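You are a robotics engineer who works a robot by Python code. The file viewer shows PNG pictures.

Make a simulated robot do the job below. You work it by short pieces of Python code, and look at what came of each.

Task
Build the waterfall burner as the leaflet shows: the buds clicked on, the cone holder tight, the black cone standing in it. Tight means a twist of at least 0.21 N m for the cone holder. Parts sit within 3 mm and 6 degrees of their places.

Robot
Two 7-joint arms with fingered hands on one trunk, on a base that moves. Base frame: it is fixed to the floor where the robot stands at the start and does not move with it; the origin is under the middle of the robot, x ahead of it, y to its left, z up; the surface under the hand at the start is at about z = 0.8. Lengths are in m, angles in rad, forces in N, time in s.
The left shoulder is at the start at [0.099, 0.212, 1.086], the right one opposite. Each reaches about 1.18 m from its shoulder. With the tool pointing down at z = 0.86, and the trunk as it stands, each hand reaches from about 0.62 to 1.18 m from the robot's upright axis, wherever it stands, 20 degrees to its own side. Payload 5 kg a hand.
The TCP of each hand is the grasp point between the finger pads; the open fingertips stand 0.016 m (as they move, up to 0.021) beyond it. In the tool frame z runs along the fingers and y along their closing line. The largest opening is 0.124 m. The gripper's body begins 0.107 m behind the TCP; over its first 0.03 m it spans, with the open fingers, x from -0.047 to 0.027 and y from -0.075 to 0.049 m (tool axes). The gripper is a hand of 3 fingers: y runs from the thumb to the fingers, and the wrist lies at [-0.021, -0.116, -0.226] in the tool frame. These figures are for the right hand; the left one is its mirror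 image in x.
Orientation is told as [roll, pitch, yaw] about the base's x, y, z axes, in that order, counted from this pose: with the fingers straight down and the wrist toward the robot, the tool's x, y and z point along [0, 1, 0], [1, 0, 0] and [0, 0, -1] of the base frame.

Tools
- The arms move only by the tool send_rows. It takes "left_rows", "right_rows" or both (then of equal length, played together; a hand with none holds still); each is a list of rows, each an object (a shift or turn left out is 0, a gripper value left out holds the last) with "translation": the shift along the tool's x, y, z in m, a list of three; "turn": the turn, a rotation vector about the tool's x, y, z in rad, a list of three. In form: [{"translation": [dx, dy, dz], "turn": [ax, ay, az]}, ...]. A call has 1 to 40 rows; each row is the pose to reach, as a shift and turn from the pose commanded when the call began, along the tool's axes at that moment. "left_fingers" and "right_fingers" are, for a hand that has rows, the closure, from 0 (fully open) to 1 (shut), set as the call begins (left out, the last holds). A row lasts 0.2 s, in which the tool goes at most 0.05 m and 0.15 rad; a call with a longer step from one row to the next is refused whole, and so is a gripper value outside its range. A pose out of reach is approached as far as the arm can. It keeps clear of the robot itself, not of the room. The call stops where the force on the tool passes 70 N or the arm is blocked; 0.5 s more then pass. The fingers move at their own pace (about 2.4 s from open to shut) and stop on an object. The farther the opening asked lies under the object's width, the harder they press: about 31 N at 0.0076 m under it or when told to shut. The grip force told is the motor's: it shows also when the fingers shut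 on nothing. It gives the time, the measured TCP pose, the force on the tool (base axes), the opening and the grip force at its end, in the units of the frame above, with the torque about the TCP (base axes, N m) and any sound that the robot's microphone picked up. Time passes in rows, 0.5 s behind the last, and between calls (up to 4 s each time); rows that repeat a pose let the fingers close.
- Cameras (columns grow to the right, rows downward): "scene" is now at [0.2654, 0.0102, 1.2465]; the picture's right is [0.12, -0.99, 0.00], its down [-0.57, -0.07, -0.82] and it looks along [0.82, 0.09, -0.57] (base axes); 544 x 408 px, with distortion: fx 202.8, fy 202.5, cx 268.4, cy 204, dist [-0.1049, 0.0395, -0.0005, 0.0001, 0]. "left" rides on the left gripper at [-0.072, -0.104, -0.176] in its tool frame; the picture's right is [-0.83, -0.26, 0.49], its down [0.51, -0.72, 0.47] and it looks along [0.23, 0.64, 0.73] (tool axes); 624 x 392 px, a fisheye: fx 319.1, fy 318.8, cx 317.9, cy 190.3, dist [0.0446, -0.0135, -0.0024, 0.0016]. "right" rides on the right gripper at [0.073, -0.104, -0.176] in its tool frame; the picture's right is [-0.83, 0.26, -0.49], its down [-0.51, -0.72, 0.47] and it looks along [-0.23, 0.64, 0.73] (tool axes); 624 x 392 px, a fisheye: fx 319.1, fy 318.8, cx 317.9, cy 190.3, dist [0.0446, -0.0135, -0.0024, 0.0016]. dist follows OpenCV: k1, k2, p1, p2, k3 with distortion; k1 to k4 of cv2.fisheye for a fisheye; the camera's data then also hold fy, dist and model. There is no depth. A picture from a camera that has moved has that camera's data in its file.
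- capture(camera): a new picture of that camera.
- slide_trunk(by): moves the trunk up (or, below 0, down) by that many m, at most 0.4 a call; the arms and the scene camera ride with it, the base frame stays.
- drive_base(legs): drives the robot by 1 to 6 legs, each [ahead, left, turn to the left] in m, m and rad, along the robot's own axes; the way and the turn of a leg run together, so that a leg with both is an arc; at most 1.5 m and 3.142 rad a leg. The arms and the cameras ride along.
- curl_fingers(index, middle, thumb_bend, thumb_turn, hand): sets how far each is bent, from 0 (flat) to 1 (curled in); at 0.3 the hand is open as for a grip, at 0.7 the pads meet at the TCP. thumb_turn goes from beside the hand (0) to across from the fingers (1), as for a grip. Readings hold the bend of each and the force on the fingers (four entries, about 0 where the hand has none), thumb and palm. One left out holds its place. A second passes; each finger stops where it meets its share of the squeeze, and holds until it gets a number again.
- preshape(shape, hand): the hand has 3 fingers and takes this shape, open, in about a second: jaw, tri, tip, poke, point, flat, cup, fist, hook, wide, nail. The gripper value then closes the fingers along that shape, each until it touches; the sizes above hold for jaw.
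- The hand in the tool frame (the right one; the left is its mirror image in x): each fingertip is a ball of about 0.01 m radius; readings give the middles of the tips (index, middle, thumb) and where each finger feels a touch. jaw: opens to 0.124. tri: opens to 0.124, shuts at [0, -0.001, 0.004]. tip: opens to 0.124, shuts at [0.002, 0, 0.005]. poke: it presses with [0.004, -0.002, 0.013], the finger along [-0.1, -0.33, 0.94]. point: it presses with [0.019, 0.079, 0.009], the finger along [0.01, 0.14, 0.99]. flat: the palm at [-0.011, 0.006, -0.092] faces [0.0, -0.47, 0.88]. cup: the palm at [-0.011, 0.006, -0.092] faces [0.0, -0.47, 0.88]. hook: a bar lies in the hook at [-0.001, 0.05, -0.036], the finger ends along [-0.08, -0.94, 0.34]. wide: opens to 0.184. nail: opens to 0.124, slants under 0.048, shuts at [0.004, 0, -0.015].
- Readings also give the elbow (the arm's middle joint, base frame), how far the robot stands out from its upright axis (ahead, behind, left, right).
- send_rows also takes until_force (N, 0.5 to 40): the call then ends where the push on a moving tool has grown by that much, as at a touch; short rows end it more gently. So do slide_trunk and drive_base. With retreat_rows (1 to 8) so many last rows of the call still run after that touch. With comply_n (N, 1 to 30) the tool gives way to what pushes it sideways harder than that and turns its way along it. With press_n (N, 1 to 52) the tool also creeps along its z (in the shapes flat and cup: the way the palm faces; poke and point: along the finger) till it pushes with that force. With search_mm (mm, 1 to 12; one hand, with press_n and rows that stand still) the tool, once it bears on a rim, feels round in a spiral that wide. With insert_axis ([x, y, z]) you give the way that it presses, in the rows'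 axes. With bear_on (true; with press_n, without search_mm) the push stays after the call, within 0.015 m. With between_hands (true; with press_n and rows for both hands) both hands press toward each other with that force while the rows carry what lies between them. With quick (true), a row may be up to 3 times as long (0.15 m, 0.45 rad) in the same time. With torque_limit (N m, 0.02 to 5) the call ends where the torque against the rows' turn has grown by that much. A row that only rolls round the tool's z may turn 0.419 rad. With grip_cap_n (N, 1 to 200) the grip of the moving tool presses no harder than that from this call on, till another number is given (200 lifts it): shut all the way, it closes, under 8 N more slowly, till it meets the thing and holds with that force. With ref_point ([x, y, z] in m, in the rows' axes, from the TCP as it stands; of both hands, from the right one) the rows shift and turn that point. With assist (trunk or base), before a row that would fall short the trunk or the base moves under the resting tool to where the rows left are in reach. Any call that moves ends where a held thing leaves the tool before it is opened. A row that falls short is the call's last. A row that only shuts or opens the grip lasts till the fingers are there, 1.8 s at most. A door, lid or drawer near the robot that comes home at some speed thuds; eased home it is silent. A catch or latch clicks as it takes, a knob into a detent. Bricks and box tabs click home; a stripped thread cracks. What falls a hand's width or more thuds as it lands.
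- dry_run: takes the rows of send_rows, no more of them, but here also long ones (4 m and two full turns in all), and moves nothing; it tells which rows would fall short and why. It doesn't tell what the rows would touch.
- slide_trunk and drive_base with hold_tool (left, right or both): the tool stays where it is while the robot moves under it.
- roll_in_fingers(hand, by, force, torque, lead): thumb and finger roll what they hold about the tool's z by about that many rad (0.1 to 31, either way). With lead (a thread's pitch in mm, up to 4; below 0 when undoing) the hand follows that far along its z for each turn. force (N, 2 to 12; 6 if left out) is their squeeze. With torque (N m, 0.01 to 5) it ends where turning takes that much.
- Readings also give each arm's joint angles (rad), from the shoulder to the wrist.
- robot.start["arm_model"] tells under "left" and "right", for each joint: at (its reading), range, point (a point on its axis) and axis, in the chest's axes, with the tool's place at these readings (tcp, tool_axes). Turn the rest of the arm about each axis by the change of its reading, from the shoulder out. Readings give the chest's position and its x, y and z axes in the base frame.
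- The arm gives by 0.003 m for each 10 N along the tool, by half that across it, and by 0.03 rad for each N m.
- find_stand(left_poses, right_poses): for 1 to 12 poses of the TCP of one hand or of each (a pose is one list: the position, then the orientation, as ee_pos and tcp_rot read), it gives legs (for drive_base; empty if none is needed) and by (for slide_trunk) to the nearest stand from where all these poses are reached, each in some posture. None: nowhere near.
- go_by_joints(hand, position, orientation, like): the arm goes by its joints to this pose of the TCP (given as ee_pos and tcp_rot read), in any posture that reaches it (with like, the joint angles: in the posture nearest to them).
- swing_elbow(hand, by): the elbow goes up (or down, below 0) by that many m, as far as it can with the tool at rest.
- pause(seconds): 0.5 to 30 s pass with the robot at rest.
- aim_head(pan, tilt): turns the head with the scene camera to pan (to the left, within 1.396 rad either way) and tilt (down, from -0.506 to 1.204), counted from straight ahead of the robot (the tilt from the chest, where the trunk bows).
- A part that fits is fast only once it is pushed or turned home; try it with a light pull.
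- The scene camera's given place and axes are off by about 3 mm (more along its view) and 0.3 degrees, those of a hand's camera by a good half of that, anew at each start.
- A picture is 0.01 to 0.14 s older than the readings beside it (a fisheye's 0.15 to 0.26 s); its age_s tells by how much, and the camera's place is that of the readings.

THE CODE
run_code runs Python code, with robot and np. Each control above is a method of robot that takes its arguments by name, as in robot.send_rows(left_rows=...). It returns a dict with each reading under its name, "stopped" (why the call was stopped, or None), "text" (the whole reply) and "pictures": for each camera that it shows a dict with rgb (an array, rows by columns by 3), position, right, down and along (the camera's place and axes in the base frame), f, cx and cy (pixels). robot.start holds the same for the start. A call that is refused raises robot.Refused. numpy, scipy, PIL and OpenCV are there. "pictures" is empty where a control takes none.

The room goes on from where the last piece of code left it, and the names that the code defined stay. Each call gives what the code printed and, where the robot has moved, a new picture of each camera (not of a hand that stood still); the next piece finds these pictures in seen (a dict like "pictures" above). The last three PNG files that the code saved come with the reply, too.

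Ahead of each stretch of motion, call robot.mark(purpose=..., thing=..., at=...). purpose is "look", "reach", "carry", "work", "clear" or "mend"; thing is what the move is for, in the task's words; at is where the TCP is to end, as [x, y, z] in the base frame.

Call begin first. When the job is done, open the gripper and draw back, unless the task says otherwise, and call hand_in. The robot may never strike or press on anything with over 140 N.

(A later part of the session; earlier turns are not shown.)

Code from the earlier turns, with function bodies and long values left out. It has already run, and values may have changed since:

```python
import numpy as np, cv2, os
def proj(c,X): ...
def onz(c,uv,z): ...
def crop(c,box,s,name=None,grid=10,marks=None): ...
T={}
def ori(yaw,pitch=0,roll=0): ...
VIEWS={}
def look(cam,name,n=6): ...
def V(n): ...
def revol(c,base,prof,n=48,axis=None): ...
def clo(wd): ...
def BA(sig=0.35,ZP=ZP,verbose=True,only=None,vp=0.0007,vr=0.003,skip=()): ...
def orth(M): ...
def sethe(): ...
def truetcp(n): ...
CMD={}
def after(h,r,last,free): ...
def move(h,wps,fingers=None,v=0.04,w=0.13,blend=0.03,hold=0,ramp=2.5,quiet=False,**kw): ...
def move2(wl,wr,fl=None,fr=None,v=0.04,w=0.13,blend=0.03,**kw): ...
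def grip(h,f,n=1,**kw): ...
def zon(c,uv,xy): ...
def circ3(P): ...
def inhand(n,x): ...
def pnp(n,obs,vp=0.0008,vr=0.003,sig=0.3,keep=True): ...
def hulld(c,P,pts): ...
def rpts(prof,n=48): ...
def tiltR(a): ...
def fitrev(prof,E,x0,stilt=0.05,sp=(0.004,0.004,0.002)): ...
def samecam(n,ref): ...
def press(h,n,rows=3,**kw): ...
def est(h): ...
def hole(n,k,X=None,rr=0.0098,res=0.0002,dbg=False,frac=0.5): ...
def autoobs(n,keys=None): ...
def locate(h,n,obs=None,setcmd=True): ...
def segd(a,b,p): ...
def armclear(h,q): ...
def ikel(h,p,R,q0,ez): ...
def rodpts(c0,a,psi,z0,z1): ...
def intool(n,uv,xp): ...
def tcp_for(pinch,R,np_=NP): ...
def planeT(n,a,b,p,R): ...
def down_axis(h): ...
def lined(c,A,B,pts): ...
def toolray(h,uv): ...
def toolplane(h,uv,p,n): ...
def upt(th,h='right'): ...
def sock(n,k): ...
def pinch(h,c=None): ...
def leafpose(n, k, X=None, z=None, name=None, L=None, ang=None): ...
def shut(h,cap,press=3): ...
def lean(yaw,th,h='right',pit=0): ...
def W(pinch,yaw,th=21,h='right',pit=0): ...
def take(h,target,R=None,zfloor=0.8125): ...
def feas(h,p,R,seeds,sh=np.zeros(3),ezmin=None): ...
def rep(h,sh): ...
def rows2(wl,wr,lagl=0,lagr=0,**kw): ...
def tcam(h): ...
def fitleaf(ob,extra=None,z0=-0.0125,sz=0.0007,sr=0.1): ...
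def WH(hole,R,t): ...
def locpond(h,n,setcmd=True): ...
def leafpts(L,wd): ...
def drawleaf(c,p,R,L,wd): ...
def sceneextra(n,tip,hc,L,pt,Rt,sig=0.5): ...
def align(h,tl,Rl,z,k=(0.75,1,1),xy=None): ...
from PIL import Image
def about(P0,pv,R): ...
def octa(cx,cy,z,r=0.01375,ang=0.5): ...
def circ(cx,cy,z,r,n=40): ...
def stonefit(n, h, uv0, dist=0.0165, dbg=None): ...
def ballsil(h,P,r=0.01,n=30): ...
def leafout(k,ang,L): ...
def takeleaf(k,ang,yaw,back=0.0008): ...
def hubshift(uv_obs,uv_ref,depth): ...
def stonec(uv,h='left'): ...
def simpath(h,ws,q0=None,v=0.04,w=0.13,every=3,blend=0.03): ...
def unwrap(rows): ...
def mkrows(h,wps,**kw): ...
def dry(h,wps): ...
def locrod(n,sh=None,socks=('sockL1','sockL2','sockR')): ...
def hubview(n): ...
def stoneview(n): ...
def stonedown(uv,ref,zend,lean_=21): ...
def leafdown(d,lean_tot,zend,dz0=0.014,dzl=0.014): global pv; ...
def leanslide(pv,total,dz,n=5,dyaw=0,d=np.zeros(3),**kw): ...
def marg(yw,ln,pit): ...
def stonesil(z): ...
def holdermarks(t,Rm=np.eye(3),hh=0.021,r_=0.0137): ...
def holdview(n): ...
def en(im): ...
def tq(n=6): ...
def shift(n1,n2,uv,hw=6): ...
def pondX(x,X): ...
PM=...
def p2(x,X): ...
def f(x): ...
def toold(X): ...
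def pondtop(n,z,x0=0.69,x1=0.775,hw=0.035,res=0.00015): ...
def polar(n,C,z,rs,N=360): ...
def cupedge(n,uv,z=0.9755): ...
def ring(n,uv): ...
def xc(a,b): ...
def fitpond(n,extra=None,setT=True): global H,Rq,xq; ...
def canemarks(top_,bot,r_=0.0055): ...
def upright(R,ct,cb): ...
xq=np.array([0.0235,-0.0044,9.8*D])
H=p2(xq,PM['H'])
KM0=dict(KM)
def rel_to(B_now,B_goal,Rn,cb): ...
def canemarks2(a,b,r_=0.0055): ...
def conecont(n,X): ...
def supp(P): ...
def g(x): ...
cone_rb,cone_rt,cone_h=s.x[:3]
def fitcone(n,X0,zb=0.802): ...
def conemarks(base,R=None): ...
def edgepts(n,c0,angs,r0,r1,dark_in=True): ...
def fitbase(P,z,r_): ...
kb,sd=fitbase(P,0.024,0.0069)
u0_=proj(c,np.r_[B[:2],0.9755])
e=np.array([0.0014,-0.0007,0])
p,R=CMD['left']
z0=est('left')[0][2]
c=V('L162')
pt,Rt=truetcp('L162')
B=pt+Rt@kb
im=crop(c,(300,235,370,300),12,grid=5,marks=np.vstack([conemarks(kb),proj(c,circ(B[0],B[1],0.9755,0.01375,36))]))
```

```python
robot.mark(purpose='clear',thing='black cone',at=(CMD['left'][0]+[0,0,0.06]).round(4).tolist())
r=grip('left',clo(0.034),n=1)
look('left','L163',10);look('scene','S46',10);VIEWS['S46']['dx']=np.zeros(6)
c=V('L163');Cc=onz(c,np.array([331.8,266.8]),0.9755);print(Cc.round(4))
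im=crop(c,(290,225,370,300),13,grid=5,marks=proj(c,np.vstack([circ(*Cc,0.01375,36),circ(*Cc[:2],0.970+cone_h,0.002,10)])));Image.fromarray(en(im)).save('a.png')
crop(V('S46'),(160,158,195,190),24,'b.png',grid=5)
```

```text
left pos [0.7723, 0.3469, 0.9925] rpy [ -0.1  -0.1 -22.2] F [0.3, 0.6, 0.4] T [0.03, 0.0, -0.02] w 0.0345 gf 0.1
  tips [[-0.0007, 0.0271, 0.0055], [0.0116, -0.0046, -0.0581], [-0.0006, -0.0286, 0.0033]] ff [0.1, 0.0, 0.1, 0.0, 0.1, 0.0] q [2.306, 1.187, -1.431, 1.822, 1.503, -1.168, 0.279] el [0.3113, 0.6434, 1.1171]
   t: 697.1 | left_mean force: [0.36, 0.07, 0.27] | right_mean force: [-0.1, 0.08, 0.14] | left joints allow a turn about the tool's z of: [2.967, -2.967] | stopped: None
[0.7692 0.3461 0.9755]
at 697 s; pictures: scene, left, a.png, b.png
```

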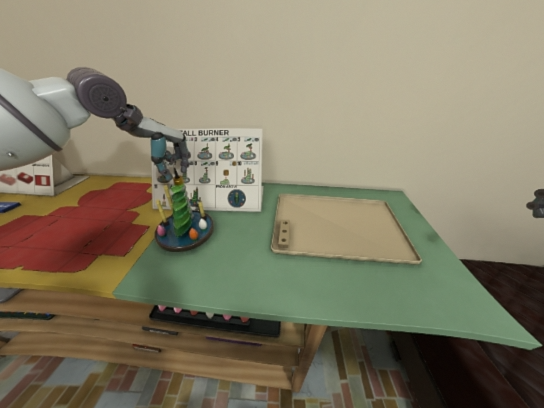

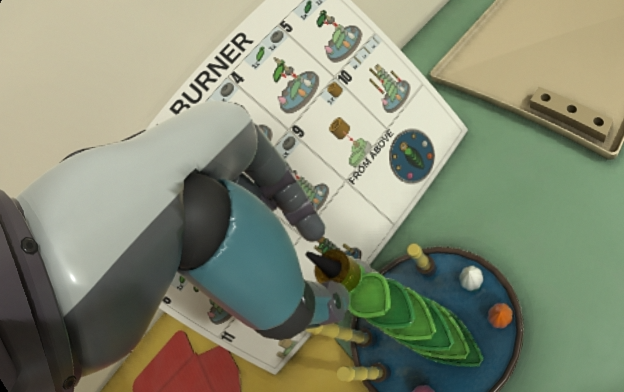

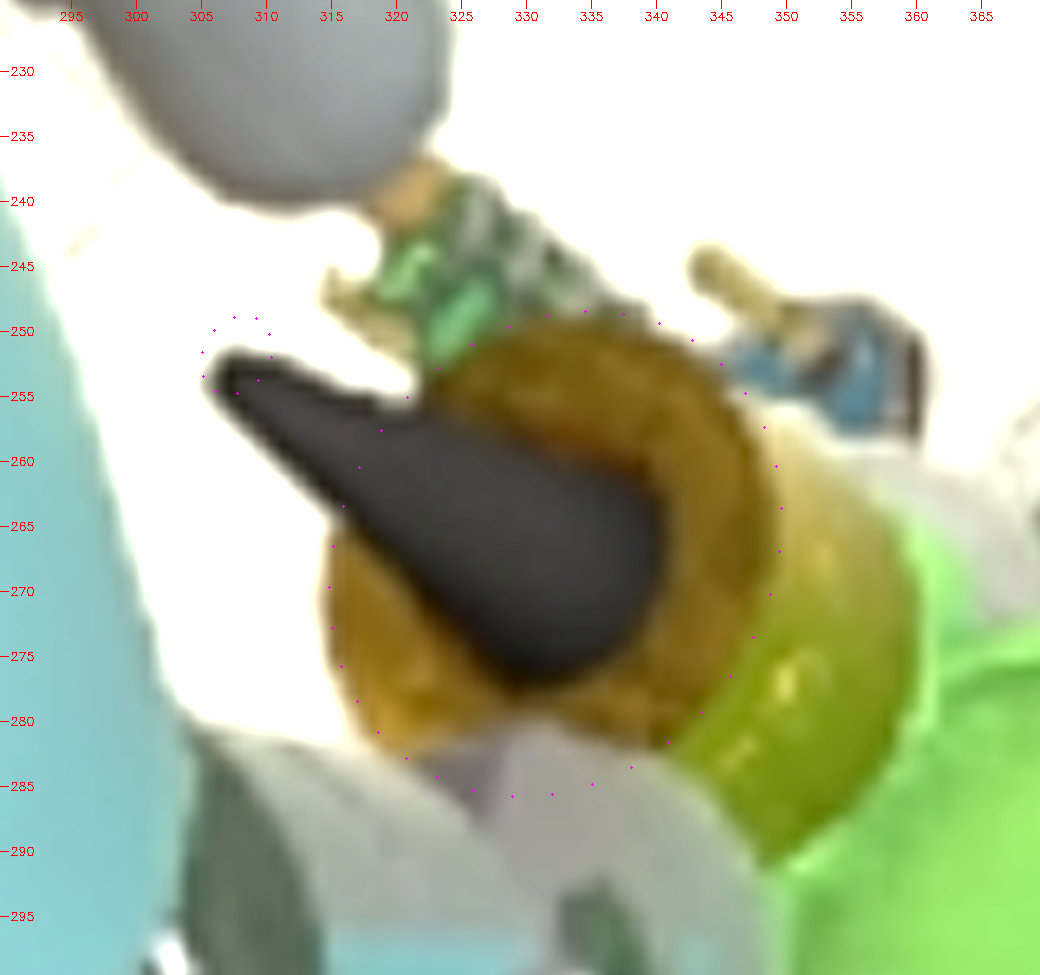

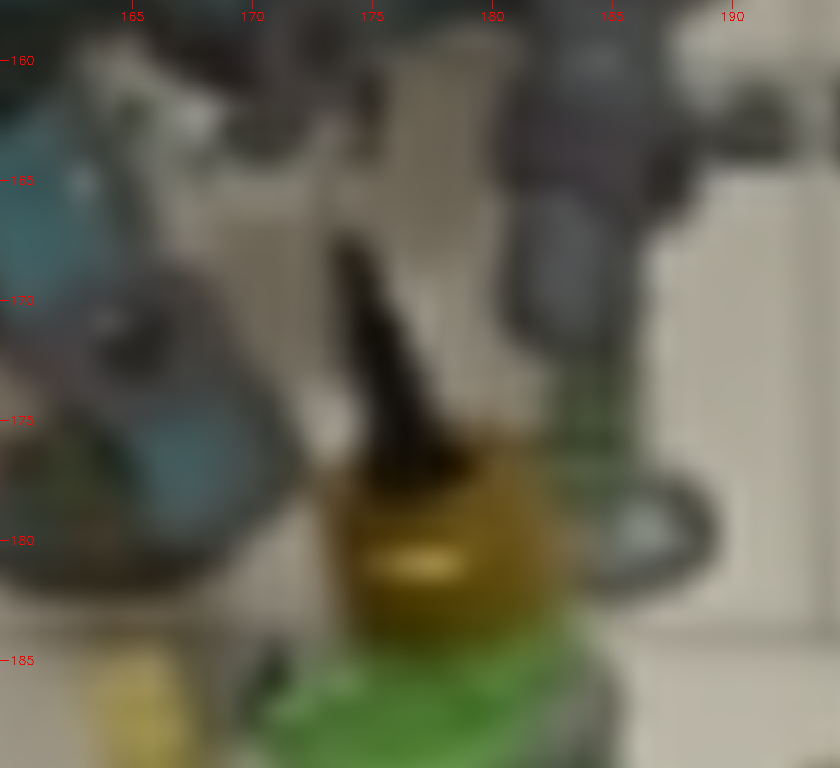

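```python
p,R=CMD['left']
ws=[(p+[0,0,0.06],R),(np.array([0.64,0.45,1.08]),ori(-18,-12))]
print(dry('left',ws)[:60])
robot.mark(purpose='clear',thing='waterfall burner',at=[0.64,0.45,1.08])
r=move('left',ws,fingers=0.1,v=0.025,blend=0.018,ramp=3)
look('left','L164',10);look('scene','S47',10);VIEWS['S47']['dx']=np.zeros(6)
c=V('L164');u=proj(c,np.array([0.74,0.34,0.88])).round().astype(int);print(u)
crop(c,(u[0]-90,u[1]-90,u[0]+90,u[1]+80),6,'a.png',grid=20)
crop(V('S47'),(135,150,270,265),9,'b.png',grid=10)
```

```text
every row is in reach
left fingertips at the last pose, as n
left pos [0.6382, 0.4479, 1.0775] rpy [  0.1 -12.  -18.3] F [0.8, -0.5, 0.0] T [0.02, -0.03, -0.03] w 0.113 gf 0.0
  tips [[0.0002, 0.0623, 0.0063], [0.0122, -0.0037, -0.0565], [-0.0001, -0.0672, 0.003]] ff [0.0, 0.1, 0.0, 0.1, 0.0, 0.0] q [2.34, 1.588, -1.285, 2.068, 1.613, -1.107, 0.209] el [0.1215, 0.6902, 1.1066]
   t: 699.9 | left joints allow a turn about the tool's z of: [2.618, -1.92] | stopped: None
   cmd [0.64 0.45 1.08]
[427 229]
at 700 s; pictures: scene, left, a.png, b.png
```

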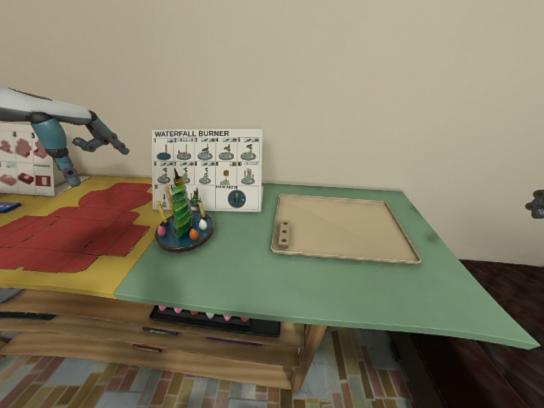

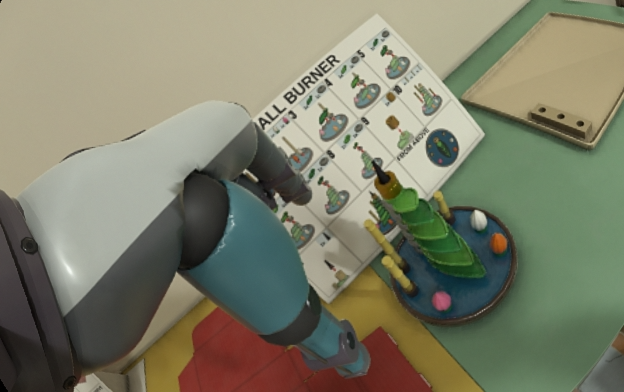

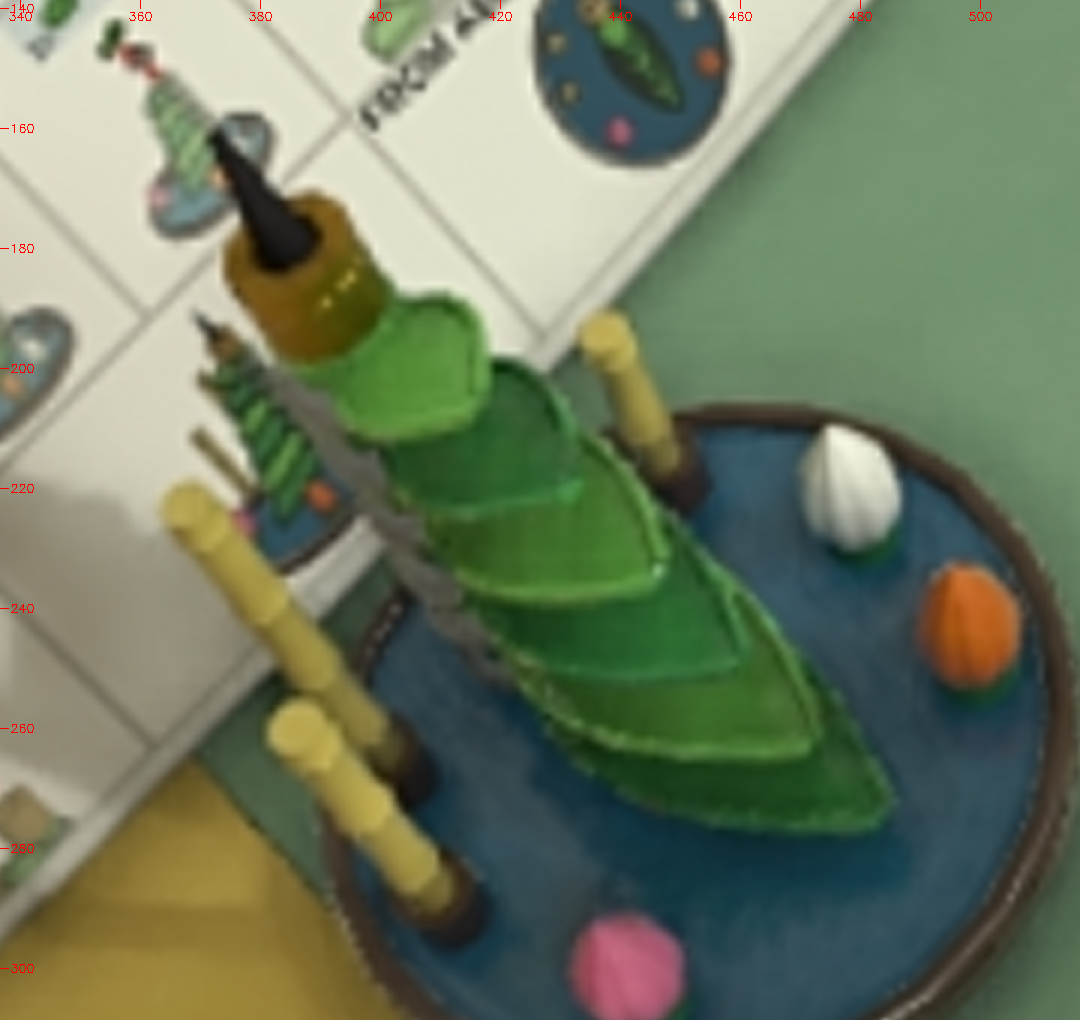

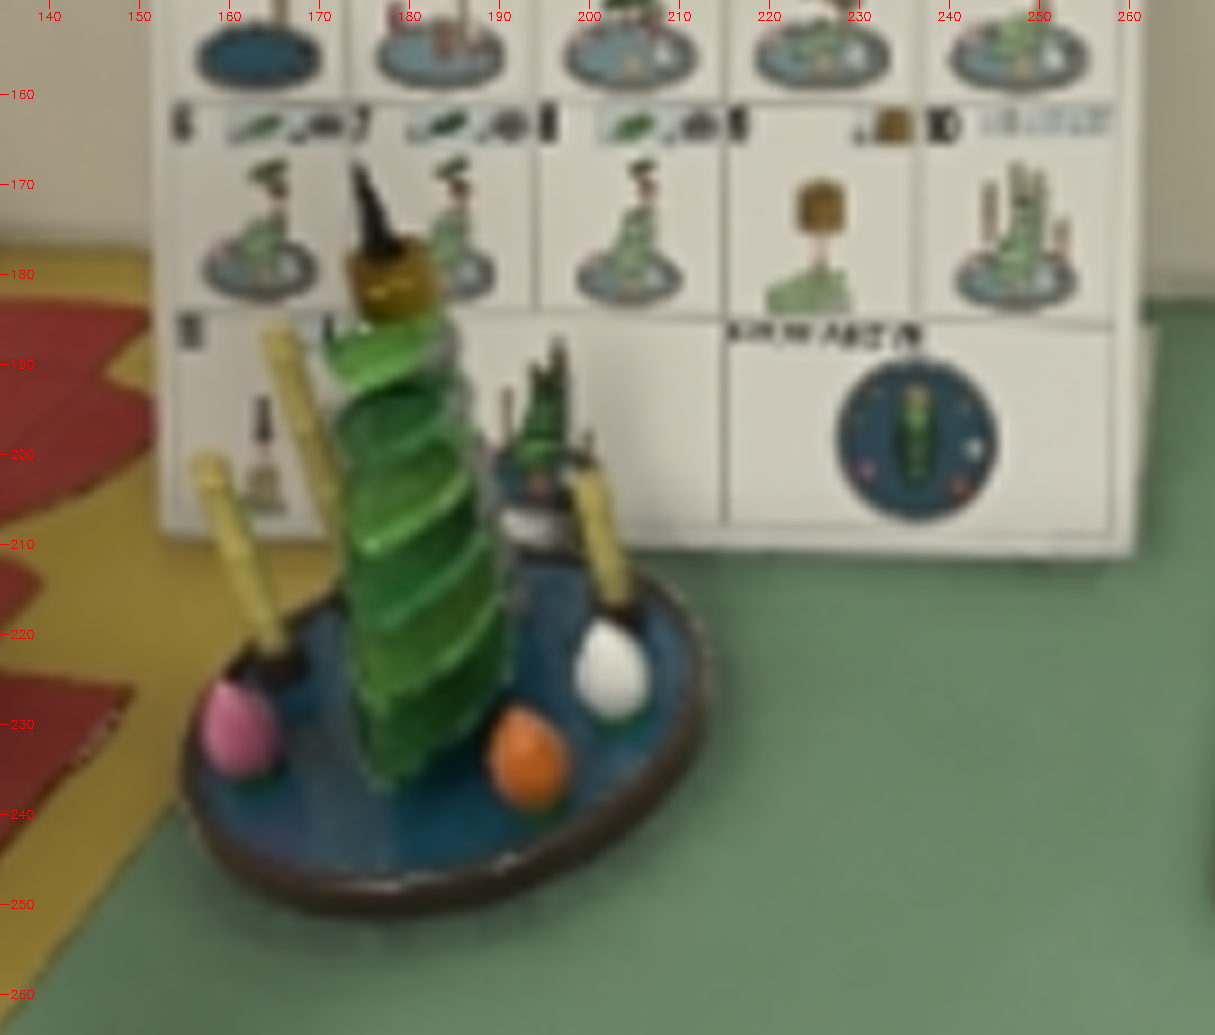

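```python
T['bW']=p2(xq,PM['W']);T['bO']=p2(xq,PM['O']);T['bP']=p2(xq,PM['P']);T['Hc']=H
for k in KM0: T[KM0[k]]=p2(xq,PM[k])
nom={'long':np.r_[T['sockL1'][:2],0.943],'medium':np.r_[T['sockL2'][:2],0.9128],'short':np.r_[T['sockR'][:2],0.8825],'cone':np.r_[H[:2],0.970+cone_h],'H':H,'W':T['bW'],'O':T['bO'],'P':T['bP'],'sR':T['sockR'],'s1':T['sockL1'],'s2':T['sockL2']}
c=V('L164');crop(c,(350,145,515,315),7,'a.png',grid=10,marks=[proj(c,X) for X in nom.values()])
c=V('L163');crop(c,(295,225,525,392),5,'b.png',grid=10,marks=[proj(c,X) for X in nom.values()])
c=V('S47');crop(c,(150,160,215,245),13,'c.png',grid=5,marks=[proj(c,X) for X in nom.values()])
```

```text
at 700 s; pictures: a.png, b.png, c.png
```

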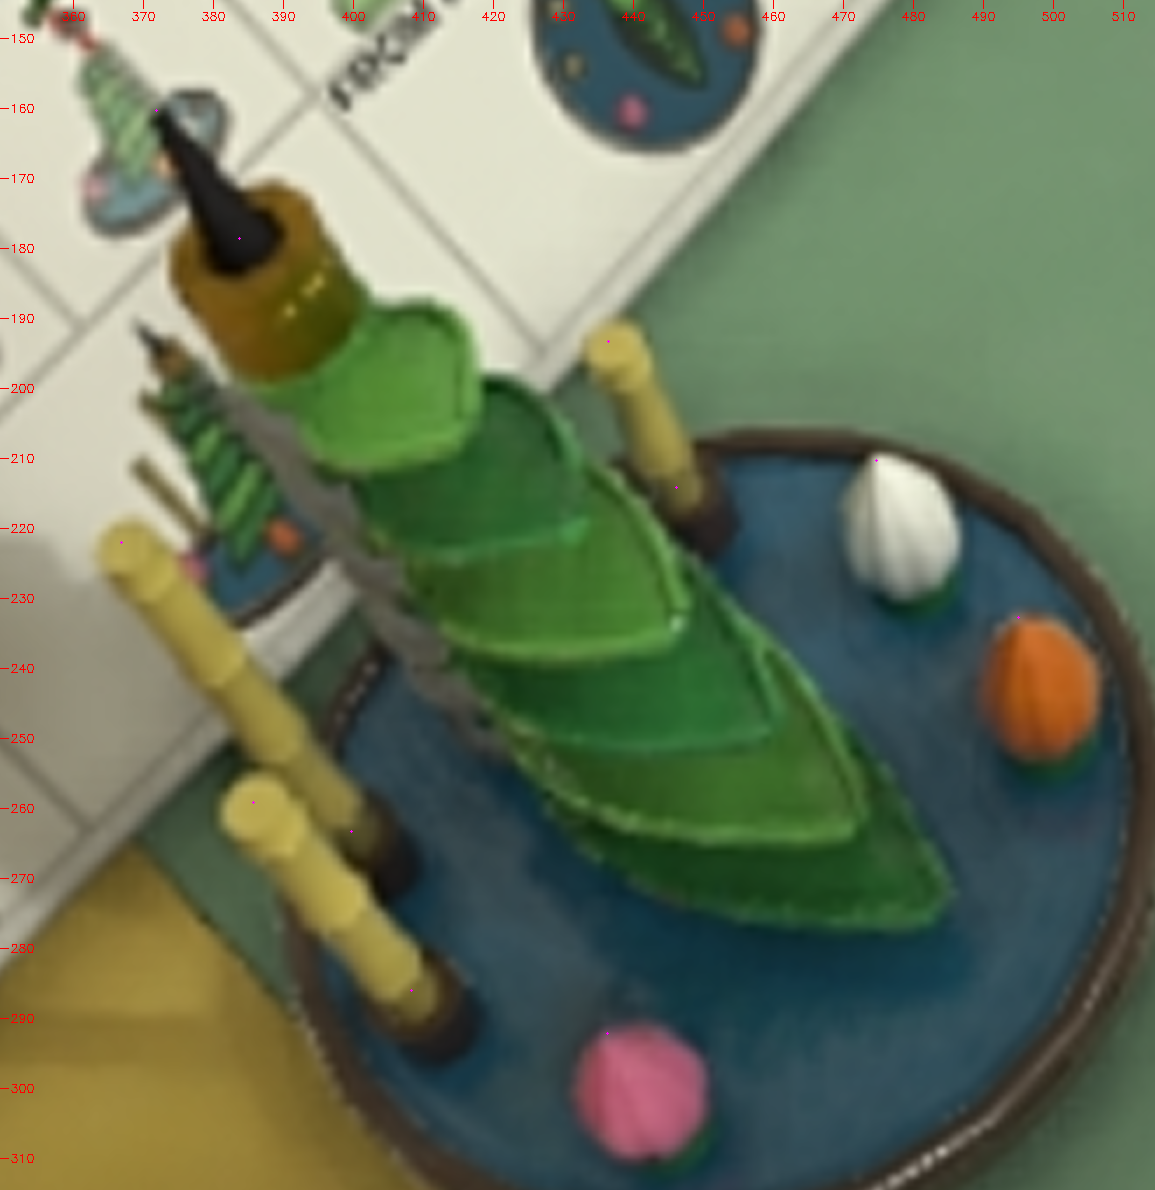

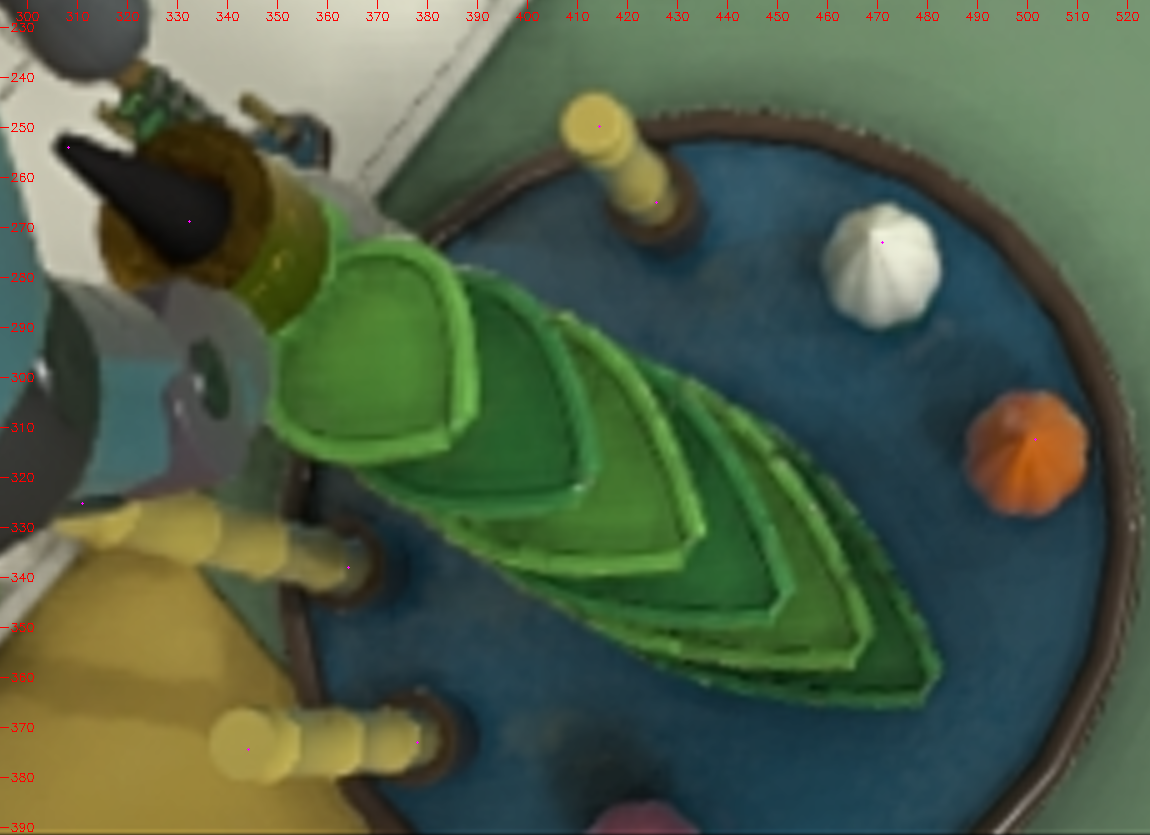

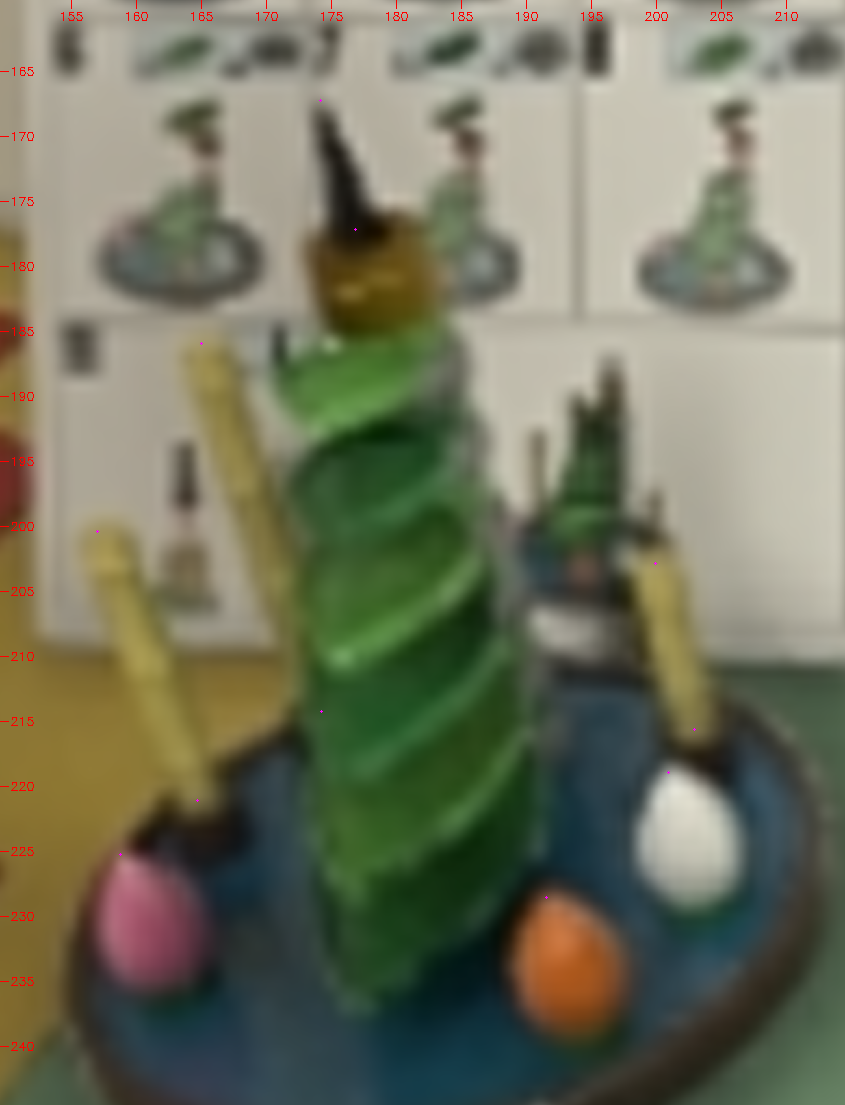

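Request:
hand_in()

```text
Handed in.
```

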